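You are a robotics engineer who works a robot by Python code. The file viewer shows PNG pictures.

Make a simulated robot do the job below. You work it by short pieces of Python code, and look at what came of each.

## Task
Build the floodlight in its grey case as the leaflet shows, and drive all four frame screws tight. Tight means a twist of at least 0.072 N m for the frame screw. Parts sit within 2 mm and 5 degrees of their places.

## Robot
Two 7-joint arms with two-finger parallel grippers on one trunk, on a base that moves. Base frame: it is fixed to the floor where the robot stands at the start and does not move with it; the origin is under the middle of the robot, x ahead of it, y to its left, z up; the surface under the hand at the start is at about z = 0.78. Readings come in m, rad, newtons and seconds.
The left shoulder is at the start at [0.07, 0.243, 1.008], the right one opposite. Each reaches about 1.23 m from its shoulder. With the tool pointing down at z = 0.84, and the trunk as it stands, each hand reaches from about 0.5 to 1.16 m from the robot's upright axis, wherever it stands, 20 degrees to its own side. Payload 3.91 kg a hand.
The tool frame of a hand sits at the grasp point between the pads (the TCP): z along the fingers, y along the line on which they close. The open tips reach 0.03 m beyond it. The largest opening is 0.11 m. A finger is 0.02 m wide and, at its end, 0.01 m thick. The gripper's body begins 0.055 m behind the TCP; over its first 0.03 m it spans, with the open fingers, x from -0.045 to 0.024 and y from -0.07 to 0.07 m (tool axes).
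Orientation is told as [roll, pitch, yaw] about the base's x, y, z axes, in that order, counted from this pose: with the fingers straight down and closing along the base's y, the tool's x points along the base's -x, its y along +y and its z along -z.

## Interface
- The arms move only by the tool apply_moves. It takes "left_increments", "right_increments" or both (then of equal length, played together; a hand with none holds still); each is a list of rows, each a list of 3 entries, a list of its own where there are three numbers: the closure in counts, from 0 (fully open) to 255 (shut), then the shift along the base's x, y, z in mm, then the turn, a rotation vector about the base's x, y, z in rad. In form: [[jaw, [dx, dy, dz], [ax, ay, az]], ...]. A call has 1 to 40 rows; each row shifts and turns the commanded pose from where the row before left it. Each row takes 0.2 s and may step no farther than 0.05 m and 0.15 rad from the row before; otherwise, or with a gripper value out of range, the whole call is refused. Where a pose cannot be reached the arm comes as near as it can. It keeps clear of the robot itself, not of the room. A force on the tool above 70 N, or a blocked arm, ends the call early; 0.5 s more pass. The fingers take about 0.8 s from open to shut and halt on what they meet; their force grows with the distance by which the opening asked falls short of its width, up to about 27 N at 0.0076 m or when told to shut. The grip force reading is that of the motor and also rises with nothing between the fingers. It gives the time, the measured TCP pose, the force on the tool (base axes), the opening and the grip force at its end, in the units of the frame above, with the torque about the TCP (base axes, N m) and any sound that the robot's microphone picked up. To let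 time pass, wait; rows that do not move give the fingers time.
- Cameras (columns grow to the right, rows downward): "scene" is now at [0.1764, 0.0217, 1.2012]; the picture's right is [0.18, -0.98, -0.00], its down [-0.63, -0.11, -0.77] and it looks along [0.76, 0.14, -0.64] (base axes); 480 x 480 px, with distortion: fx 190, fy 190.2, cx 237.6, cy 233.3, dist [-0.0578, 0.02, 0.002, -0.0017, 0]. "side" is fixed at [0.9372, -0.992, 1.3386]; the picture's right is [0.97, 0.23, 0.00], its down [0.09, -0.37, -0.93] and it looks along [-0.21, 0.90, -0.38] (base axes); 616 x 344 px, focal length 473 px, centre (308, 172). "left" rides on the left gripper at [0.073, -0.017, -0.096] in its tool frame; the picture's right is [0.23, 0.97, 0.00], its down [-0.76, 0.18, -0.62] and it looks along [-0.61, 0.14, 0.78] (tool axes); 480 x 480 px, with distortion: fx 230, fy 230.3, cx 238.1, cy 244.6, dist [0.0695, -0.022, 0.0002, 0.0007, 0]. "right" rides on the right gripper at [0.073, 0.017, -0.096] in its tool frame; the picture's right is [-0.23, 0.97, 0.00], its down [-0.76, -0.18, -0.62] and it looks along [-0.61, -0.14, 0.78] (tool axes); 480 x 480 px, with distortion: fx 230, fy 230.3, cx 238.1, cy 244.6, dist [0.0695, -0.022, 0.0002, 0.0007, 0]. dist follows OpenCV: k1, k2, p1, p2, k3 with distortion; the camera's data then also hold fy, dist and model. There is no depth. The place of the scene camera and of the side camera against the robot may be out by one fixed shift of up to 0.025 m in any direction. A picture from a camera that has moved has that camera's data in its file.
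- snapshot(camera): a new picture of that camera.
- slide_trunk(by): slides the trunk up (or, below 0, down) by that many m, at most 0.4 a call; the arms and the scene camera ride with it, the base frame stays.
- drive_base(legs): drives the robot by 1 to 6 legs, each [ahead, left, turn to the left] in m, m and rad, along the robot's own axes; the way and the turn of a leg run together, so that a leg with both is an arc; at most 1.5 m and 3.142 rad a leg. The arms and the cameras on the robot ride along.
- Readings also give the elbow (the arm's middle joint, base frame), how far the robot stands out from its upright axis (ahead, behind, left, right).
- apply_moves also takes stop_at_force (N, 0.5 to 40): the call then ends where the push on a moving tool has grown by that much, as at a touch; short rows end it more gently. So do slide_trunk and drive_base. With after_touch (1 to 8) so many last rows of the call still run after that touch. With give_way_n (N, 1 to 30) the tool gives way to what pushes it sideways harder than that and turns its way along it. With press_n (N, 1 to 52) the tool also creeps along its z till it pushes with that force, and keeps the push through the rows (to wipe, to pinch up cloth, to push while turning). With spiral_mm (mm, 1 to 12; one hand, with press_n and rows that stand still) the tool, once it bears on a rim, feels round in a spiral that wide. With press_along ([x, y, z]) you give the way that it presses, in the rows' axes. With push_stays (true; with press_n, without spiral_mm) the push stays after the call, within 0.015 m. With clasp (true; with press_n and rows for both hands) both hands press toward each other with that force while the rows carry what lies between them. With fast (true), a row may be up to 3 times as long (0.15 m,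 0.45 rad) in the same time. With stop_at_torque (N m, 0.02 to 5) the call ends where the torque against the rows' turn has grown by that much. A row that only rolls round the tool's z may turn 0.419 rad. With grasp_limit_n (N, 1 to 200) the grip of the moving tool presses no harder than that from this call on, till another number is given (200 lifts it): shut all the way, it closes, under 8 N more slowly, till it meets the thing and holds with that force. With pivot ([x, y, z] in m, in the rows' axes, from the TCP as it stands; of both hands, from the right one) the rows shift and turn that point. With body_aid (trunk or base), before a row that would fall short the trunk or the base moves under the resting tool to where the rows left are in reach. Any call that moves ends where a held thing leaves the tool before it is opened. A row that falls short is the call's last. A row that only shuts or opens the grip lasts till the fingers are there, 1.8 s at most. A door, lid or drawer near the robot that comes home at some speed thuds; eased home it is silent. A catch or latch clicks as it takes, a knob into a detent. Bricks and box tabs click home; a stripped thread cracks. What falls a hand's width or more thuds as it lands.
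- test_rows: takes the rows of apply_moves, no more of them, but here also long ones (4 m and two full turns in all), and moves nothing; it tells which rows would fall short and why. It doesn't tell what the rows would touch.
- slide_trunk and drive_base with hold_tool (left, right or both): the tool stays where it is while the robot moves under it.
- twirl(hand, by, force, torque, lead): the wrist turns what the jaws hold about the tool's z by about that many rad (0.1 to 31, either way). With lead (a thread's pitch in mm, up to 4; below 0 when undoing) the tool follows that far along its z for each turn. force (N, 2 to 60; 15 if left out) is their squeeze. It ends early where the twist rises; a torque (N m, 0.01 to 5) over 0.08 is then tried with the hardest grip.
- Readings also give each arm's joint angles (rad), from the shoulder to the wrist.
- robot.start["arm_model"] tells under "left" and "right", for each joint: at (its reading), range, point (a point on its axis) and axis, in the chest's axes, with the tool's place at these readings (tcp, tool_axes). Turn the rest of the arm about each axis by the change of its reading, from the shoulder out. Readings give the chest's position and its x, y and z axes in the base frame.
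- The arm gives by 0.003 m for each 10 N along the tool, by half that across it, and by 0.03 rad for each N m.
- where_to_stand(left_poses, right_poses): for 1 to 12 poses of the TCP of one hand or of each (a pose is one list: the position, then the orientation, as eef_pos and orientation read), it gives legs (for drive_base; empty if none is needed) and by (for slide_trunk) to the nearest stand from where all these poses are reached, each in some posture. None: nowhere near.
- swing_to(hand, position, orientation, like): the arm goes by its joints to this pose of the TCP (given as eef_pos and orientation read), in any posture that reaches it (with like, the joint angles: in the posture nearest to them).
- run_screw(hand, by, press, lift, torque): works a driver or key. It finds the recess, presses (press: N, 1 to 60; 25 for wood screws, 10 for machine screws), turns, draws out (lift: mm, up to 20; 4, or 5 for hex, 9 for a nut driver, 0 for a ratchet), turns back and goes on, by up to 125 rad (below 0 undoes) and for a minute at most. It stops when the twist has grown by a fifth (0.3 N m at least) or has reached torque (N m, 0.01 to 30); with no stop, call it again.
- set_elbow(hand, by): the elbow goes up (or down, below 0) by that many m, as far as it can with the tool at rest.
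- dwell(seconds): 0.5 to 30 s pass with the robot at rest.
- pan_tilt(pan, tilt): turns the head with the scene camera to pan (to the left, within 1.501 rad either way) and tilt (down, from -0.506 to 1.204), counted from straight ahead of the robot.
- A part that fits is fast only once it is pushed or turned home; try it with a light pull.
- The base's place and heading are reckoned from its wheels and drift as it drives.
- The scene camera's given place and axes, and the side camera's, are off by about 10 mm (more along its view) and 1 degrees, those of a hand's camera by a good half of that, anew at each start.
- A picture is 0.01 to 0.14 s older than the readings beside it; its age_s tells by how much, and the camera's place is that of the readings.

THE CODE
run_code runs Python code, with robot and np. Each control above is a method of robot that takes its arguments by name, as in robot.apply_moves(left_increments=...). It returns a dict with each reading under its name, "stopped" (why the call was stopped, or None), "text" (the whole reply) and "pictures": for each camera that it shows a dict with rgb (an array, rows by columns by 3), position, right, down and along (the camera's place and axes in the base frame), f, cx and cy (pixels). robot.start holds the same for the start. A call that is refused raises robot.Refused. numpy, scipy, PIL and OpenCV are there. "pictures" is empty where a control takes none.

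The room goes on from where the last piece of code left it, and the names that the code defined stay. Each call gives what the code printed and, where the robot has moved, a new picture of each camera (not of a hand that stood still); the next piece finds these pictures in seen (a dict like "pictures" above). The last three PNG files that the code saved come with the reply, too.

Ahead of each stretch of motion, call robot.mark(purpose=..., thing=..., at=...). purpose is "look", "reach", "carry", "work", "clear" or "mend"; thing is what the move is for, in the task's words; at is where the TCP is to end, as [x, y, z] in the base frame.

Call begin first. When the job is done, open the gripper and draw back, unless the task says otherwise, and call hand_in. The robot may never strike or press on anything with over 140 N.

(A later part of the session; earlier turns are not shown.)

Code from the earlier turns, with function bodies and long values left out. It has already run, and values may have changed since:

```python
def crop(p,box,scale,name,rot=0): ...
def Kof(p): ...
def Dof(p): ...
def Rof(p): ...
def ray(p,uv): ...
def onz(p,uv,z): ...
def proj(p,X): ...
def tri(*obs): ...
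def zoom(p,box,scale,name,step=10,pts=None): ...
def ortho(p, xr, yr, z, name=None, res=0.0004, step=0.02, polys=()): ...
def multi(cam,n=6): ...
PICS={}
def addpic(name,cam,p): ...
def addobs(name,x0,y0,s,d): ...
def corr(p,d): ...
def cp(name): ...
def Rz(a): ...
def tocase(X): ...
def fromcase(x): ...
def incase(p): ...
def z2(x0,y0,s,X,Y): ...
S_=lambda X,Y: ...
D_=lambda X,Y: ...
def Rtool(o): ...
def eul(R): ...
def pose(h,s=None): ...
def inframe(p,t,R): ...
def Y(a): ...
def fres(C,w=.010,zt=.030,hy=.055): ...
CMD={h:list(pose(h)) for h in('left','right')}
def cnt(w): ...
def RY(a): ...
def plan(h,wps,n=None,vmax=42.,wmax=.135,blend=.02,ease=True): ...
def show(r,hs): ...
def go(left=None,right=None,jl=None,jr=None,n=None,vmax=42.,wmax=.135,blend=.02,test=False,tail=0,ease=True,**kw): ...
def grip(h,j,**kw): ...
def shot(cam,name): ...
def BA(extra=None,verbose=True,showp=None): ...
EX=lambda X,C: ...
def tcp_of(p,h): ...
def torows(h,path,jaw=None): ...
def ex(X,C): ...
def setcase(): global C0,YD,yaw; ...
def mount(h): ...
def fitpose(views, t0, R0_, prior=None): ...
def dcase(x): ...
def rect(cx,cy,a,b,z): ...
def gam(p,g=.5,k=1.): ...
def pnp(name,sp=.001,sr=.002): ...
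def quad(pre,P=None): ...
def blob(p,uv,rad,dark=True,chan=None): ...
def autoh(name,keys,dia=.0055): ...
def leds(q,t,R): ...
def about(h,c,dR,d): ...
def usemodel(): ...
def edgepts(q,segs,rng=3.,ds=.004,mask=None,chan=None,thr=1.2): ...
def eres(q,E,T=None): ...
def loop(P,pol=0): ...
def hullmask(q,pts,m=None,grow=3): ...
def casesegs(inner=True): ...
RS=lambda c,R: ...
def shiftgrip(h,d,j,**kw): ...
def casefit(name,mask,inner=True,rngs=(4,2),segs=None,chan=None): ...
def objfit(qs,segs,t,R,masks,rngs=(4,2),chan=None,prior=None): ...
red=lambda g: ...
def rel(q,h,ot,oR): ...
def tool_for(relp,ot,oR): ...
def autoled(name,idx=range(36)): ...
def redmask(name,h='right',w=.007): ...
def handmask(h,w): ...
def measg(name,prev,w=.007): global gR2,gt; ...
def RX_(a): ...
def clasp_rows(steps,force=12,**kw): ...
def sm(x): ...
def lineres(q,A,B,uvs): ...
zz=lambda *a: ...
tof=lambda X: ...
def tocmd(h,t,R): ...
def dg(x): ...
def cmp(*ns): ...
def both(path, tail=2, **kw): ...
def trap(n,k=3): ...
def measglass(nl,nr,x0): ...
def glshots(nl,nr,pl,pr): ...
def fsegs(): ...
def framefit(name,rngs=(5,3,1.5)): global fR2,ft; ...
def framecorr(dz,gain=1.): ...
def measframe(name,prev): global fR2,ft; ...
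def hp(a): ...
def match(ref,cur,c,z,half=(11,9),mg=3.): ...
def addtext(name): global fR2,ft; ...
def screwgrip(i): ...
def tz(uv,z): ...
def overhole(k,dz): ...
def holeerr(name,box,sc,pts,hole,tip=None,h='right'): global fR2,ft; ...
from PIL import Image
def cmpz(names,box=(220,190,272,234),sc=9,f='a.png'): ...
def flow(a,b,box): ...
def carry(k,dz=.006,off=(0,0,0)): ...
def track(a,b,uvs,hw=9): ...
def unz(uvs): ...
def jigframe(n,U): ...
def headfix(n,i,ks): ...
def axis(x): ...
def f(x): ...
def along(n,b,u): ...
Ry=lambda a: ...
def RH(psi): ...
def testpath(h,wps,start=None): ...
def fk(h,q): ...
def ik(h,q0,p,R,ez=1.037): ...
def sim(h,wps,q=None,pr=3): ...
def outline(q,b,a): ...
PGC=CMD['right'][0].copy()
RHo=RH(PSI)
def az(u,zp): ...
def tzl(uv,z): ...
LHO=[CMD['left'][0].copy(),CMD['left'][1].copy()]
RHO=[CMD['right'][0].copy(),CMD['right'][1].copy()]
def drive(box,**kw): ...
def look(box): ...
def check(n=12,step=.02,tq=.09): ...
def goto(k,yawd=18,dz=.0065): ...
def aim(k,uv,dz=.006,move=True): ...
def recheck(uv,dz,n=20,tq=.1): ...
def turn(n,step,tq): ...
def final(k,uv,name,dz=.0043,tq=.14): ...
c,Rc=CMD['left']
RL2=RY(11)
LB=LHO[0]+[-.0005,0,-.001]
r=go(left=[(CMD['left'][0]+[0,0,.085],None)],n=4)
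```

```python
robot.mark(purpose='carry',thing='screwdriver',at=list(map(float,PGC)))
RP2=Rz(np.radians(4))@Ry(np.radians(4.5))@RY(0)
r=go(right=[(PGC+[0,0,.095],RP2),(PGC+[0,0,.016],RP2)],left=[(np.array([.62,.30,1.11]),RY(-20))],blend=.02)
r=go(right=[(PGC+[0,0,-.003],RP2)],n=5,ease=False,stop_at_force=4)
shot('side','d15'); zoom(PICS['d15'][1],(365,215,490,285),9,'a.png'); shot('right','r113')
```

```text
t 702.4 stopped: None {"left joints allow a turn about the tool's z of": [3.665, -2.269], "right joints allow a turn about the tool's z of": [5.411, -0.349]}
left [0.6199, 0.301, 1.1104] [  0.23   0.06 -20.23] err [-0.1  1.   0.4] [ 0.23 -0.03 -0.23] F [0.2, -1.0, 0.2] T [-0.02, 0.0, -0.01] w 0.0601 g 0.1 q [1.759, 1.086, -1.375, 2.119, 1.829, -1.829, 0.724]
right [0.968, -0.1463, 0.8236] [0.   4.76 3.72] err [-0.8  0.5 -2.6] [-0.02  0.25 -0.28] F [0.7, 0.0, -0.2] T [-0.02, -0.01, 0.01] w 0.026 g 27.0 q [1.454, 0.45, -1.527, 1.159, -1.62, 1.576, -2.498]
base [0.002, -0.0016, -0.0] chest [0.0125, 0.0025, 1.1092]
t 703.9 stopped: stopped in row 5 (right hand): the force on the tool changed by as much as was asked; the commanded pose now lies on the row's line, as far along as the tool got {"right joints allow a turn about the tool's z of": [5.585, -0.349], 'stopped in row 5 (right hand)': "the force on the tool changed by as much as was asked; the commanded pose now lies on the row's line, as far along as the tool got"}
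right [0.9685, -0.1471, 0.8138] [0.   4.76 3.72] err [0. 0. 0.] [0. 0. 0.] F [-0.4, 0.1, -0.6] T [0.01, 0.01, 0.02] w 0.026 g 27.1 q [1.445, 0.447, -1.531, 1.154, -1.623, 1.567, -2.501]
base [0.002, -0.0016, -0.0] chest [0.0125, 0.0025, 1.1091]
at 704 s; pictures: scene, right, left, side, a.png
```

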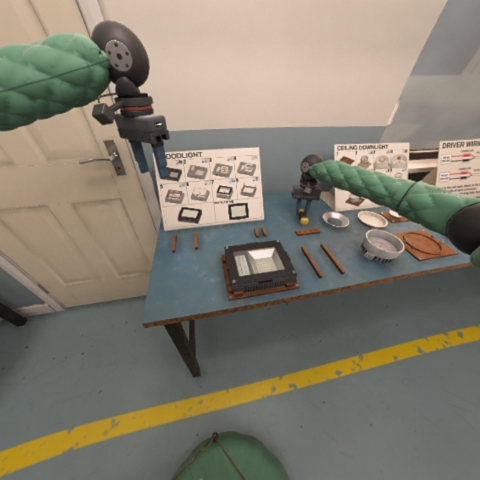

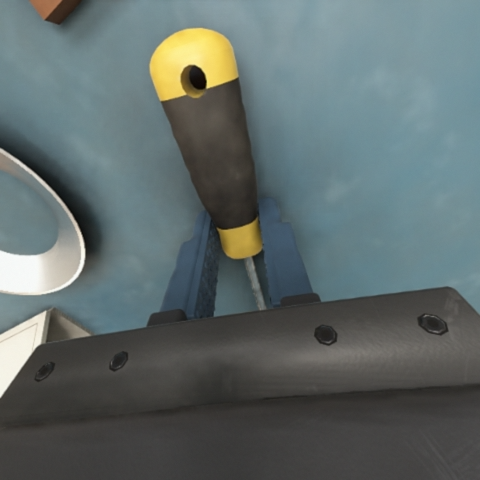

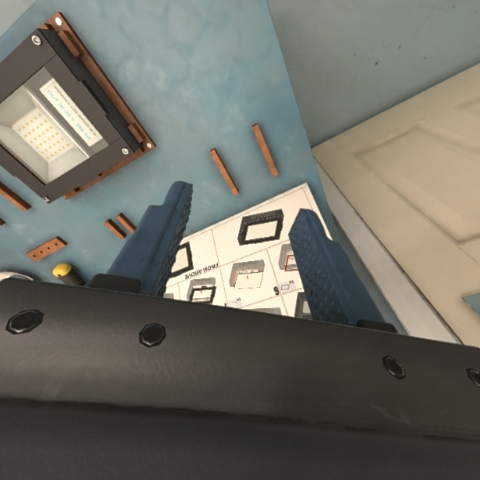

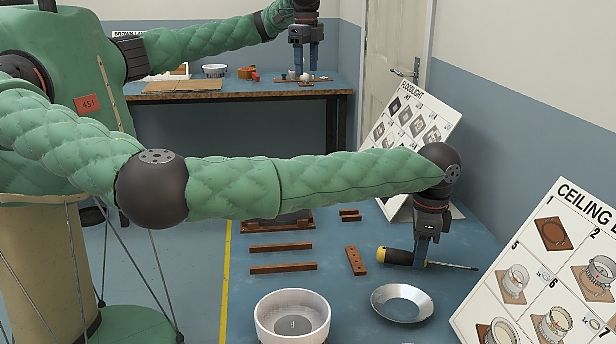

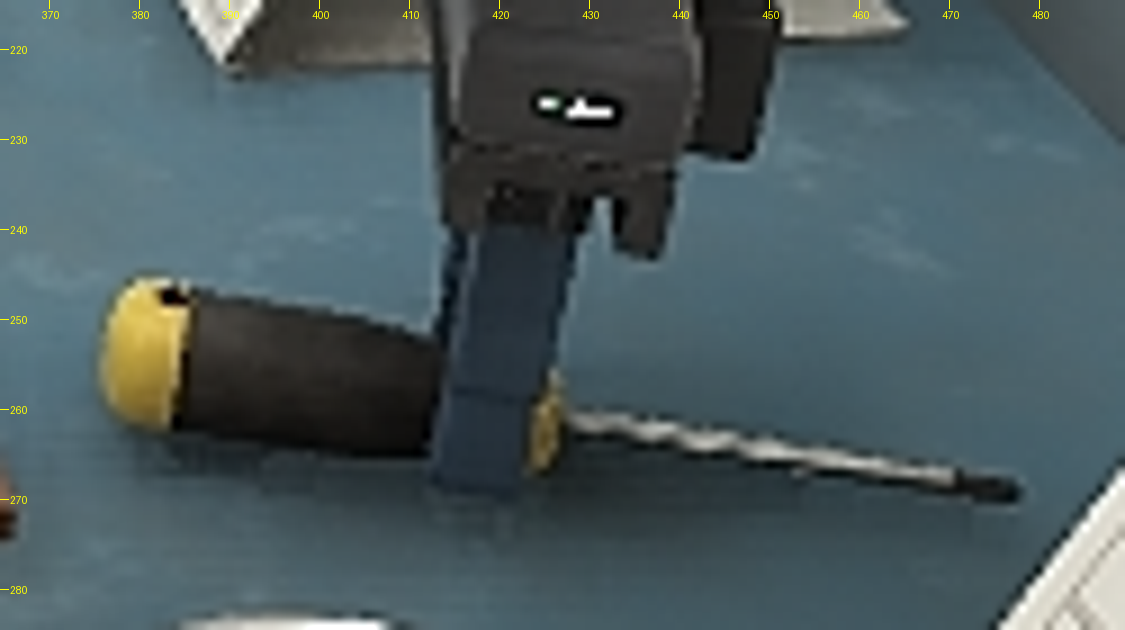

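```python
end=np.array([.80,-.22,1.0])
robot.mark(purpose='clear',thing='screwdriver',at=list(map(float,end)))
r=grip('right',cnt(56))
c=CMD['right'][0]
r=go(right=[(c+[0,0,.06],None),(end,RY(-10))],blend=.02)
shot('side','d16'); shot('scene','s13'); shot('right','r114'); shot('left','l63')
zoom(PICS['d16'][1],(225,140,500,340),5,'a.png')
zoom(gam(PICS['l63'][1],.8,1.1),(0,0,180,220),5,'b.png')
A=Image.fromarray(PICS['side0'][1]['rgb']).crop((225,60,616,344)).resize((782,568)); B=Image.fromarray(PICS['d16'][1]['rgb']).crop((225,60,616,344)).resize((782,568))
W=Image.new('RGB',(1564,568)); W.paste(A,(0,0)); W.paste(B,(782,0)); W.save('c.png')
```

```text
t 704.6 stopped: None {'left_mean force': [0.12, -0.03, 0.08], 'right_mean force': [0.21, 0.16, -0.13], "right joints allow a turn about the tool's z of": [5.585, -0.349]}
right [0.969, -0.1469, 0.8137] [-0.06  4.81  3.72] err [ 0.5  0.2 -0.1] [-0.06  0.05  0.  ] F [-0.3, 0.3, 0.2] T [0.02, 0.0, -0.01] w 0.0558 g 0.1 q [1.445, 0.445, -1.531, 1.15, -1.623, 1.567, -2.503]
base [0.002, -0.0016, -0.0] chest [0.0124, 0.0025, 1.1092]
t 706.9 stopped: None {"right joints allow a turn about the tool's z of": [5.061, -0.873]}
right [0.8022, -0.2194, 1.0001] [-0.17 -0.29 -9.68] err [2.2 0.6 0.1] [-0.22 -0.25  0.32] F [0.0, -0.6, 0.3] T [-0.02, 0.0, 0.0] w 0.0558 g 0.0 q [1.588, 0.792, -1.429, 1.745, -1.545, 1.714, -2.018]
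base [0.002, -0.0016, -0.0] chest [0.0103, 0.0009, 1.1086]
at 707 s; pictures: scene, right, side, a.png, b.png, c.png
```

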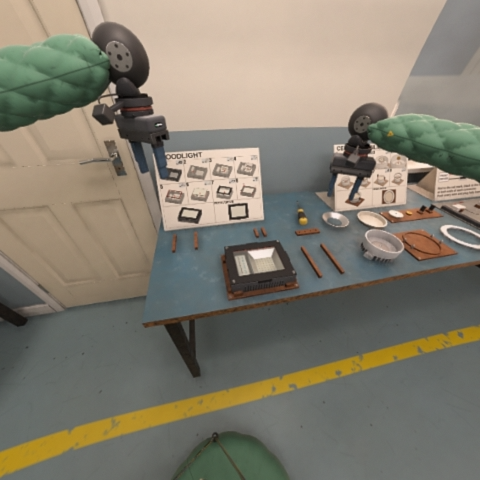

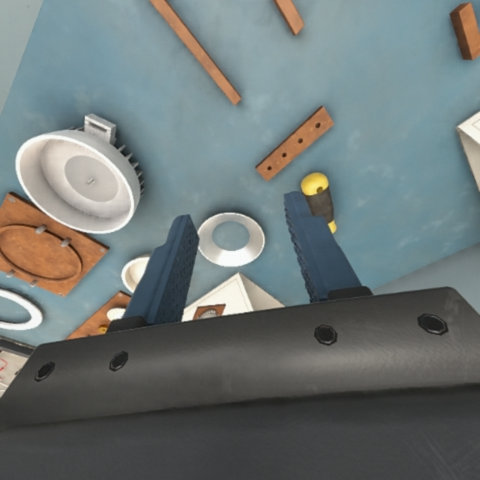

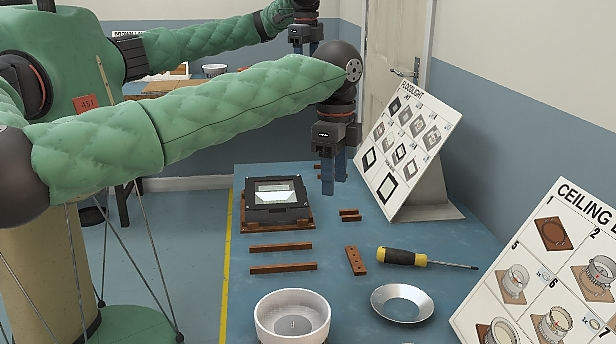

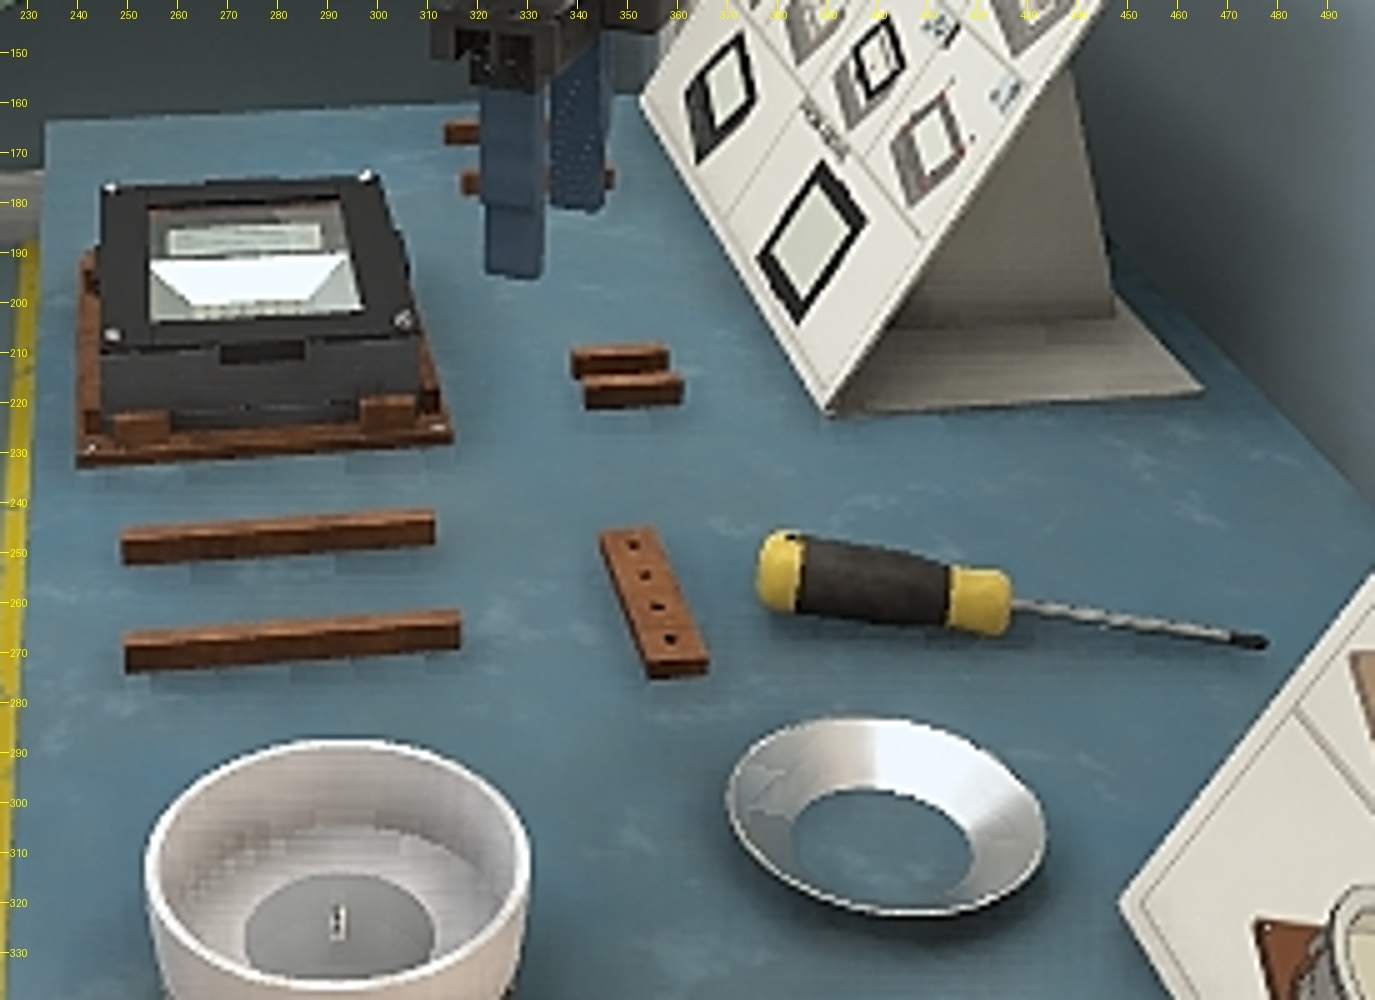

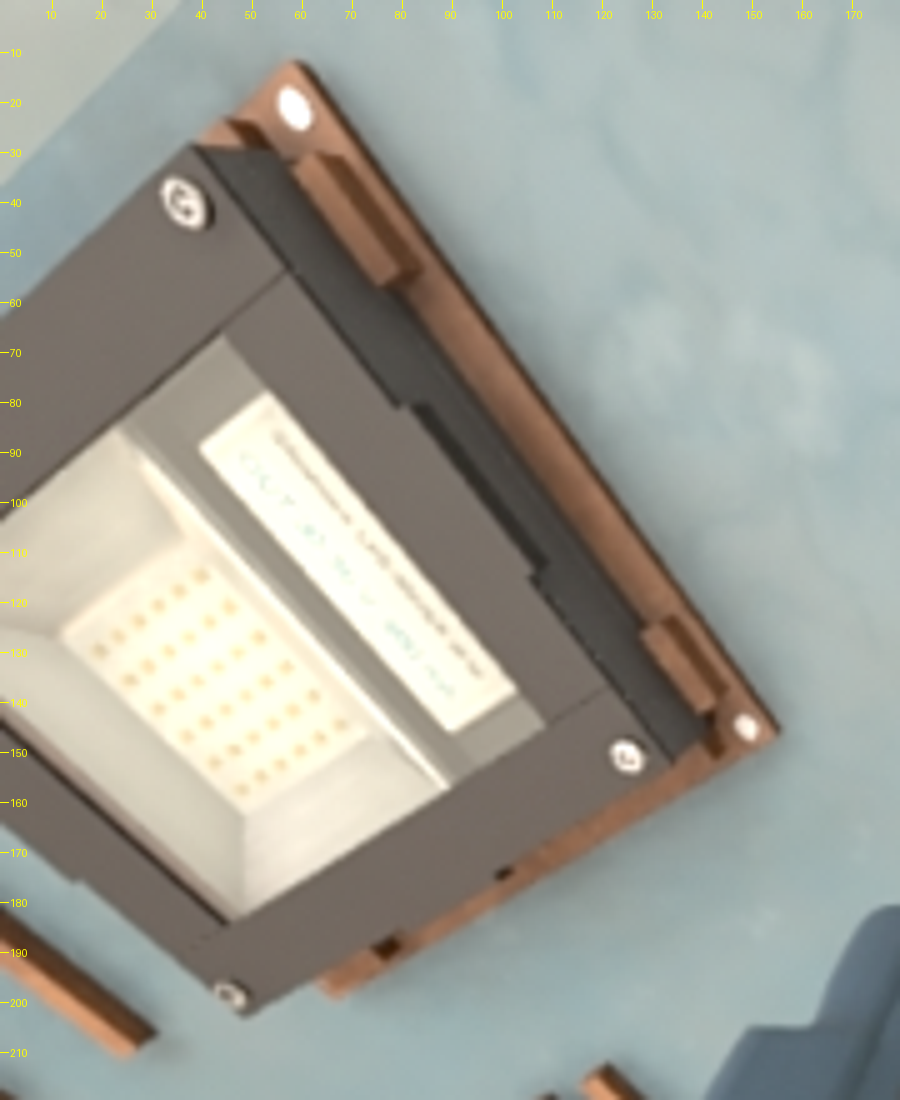

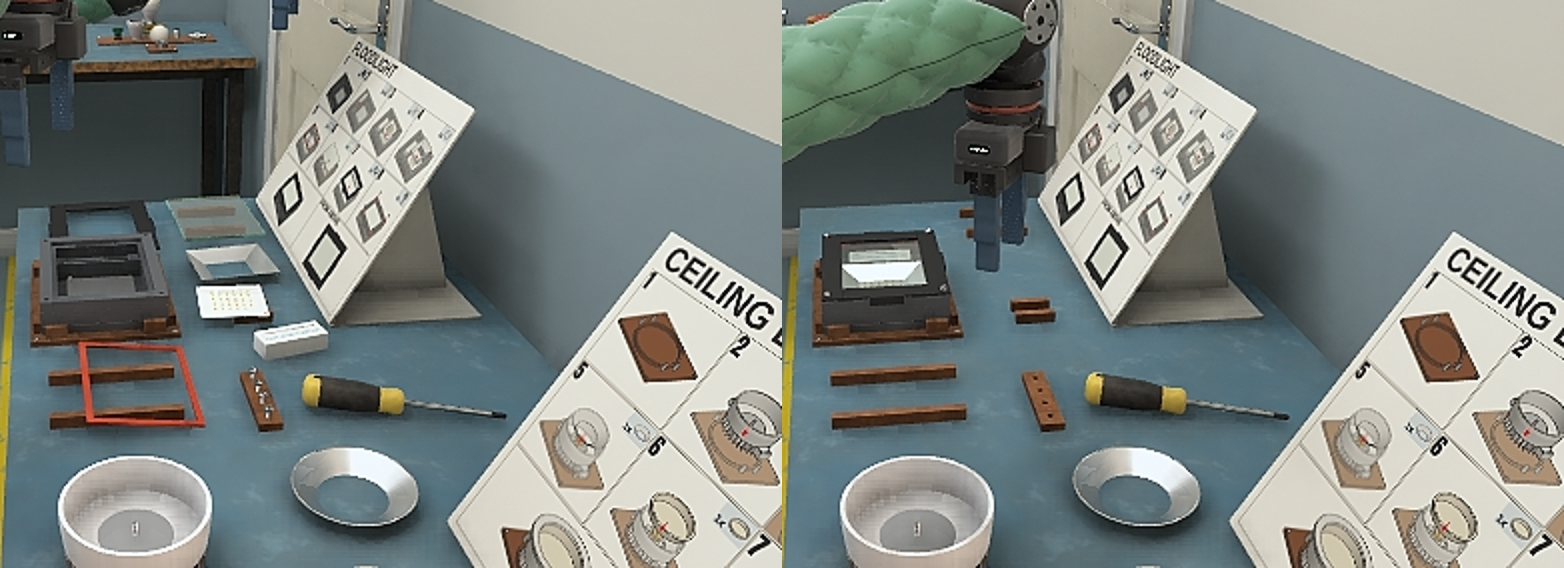

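Request:
hand_in()

```text
Handed in.
```

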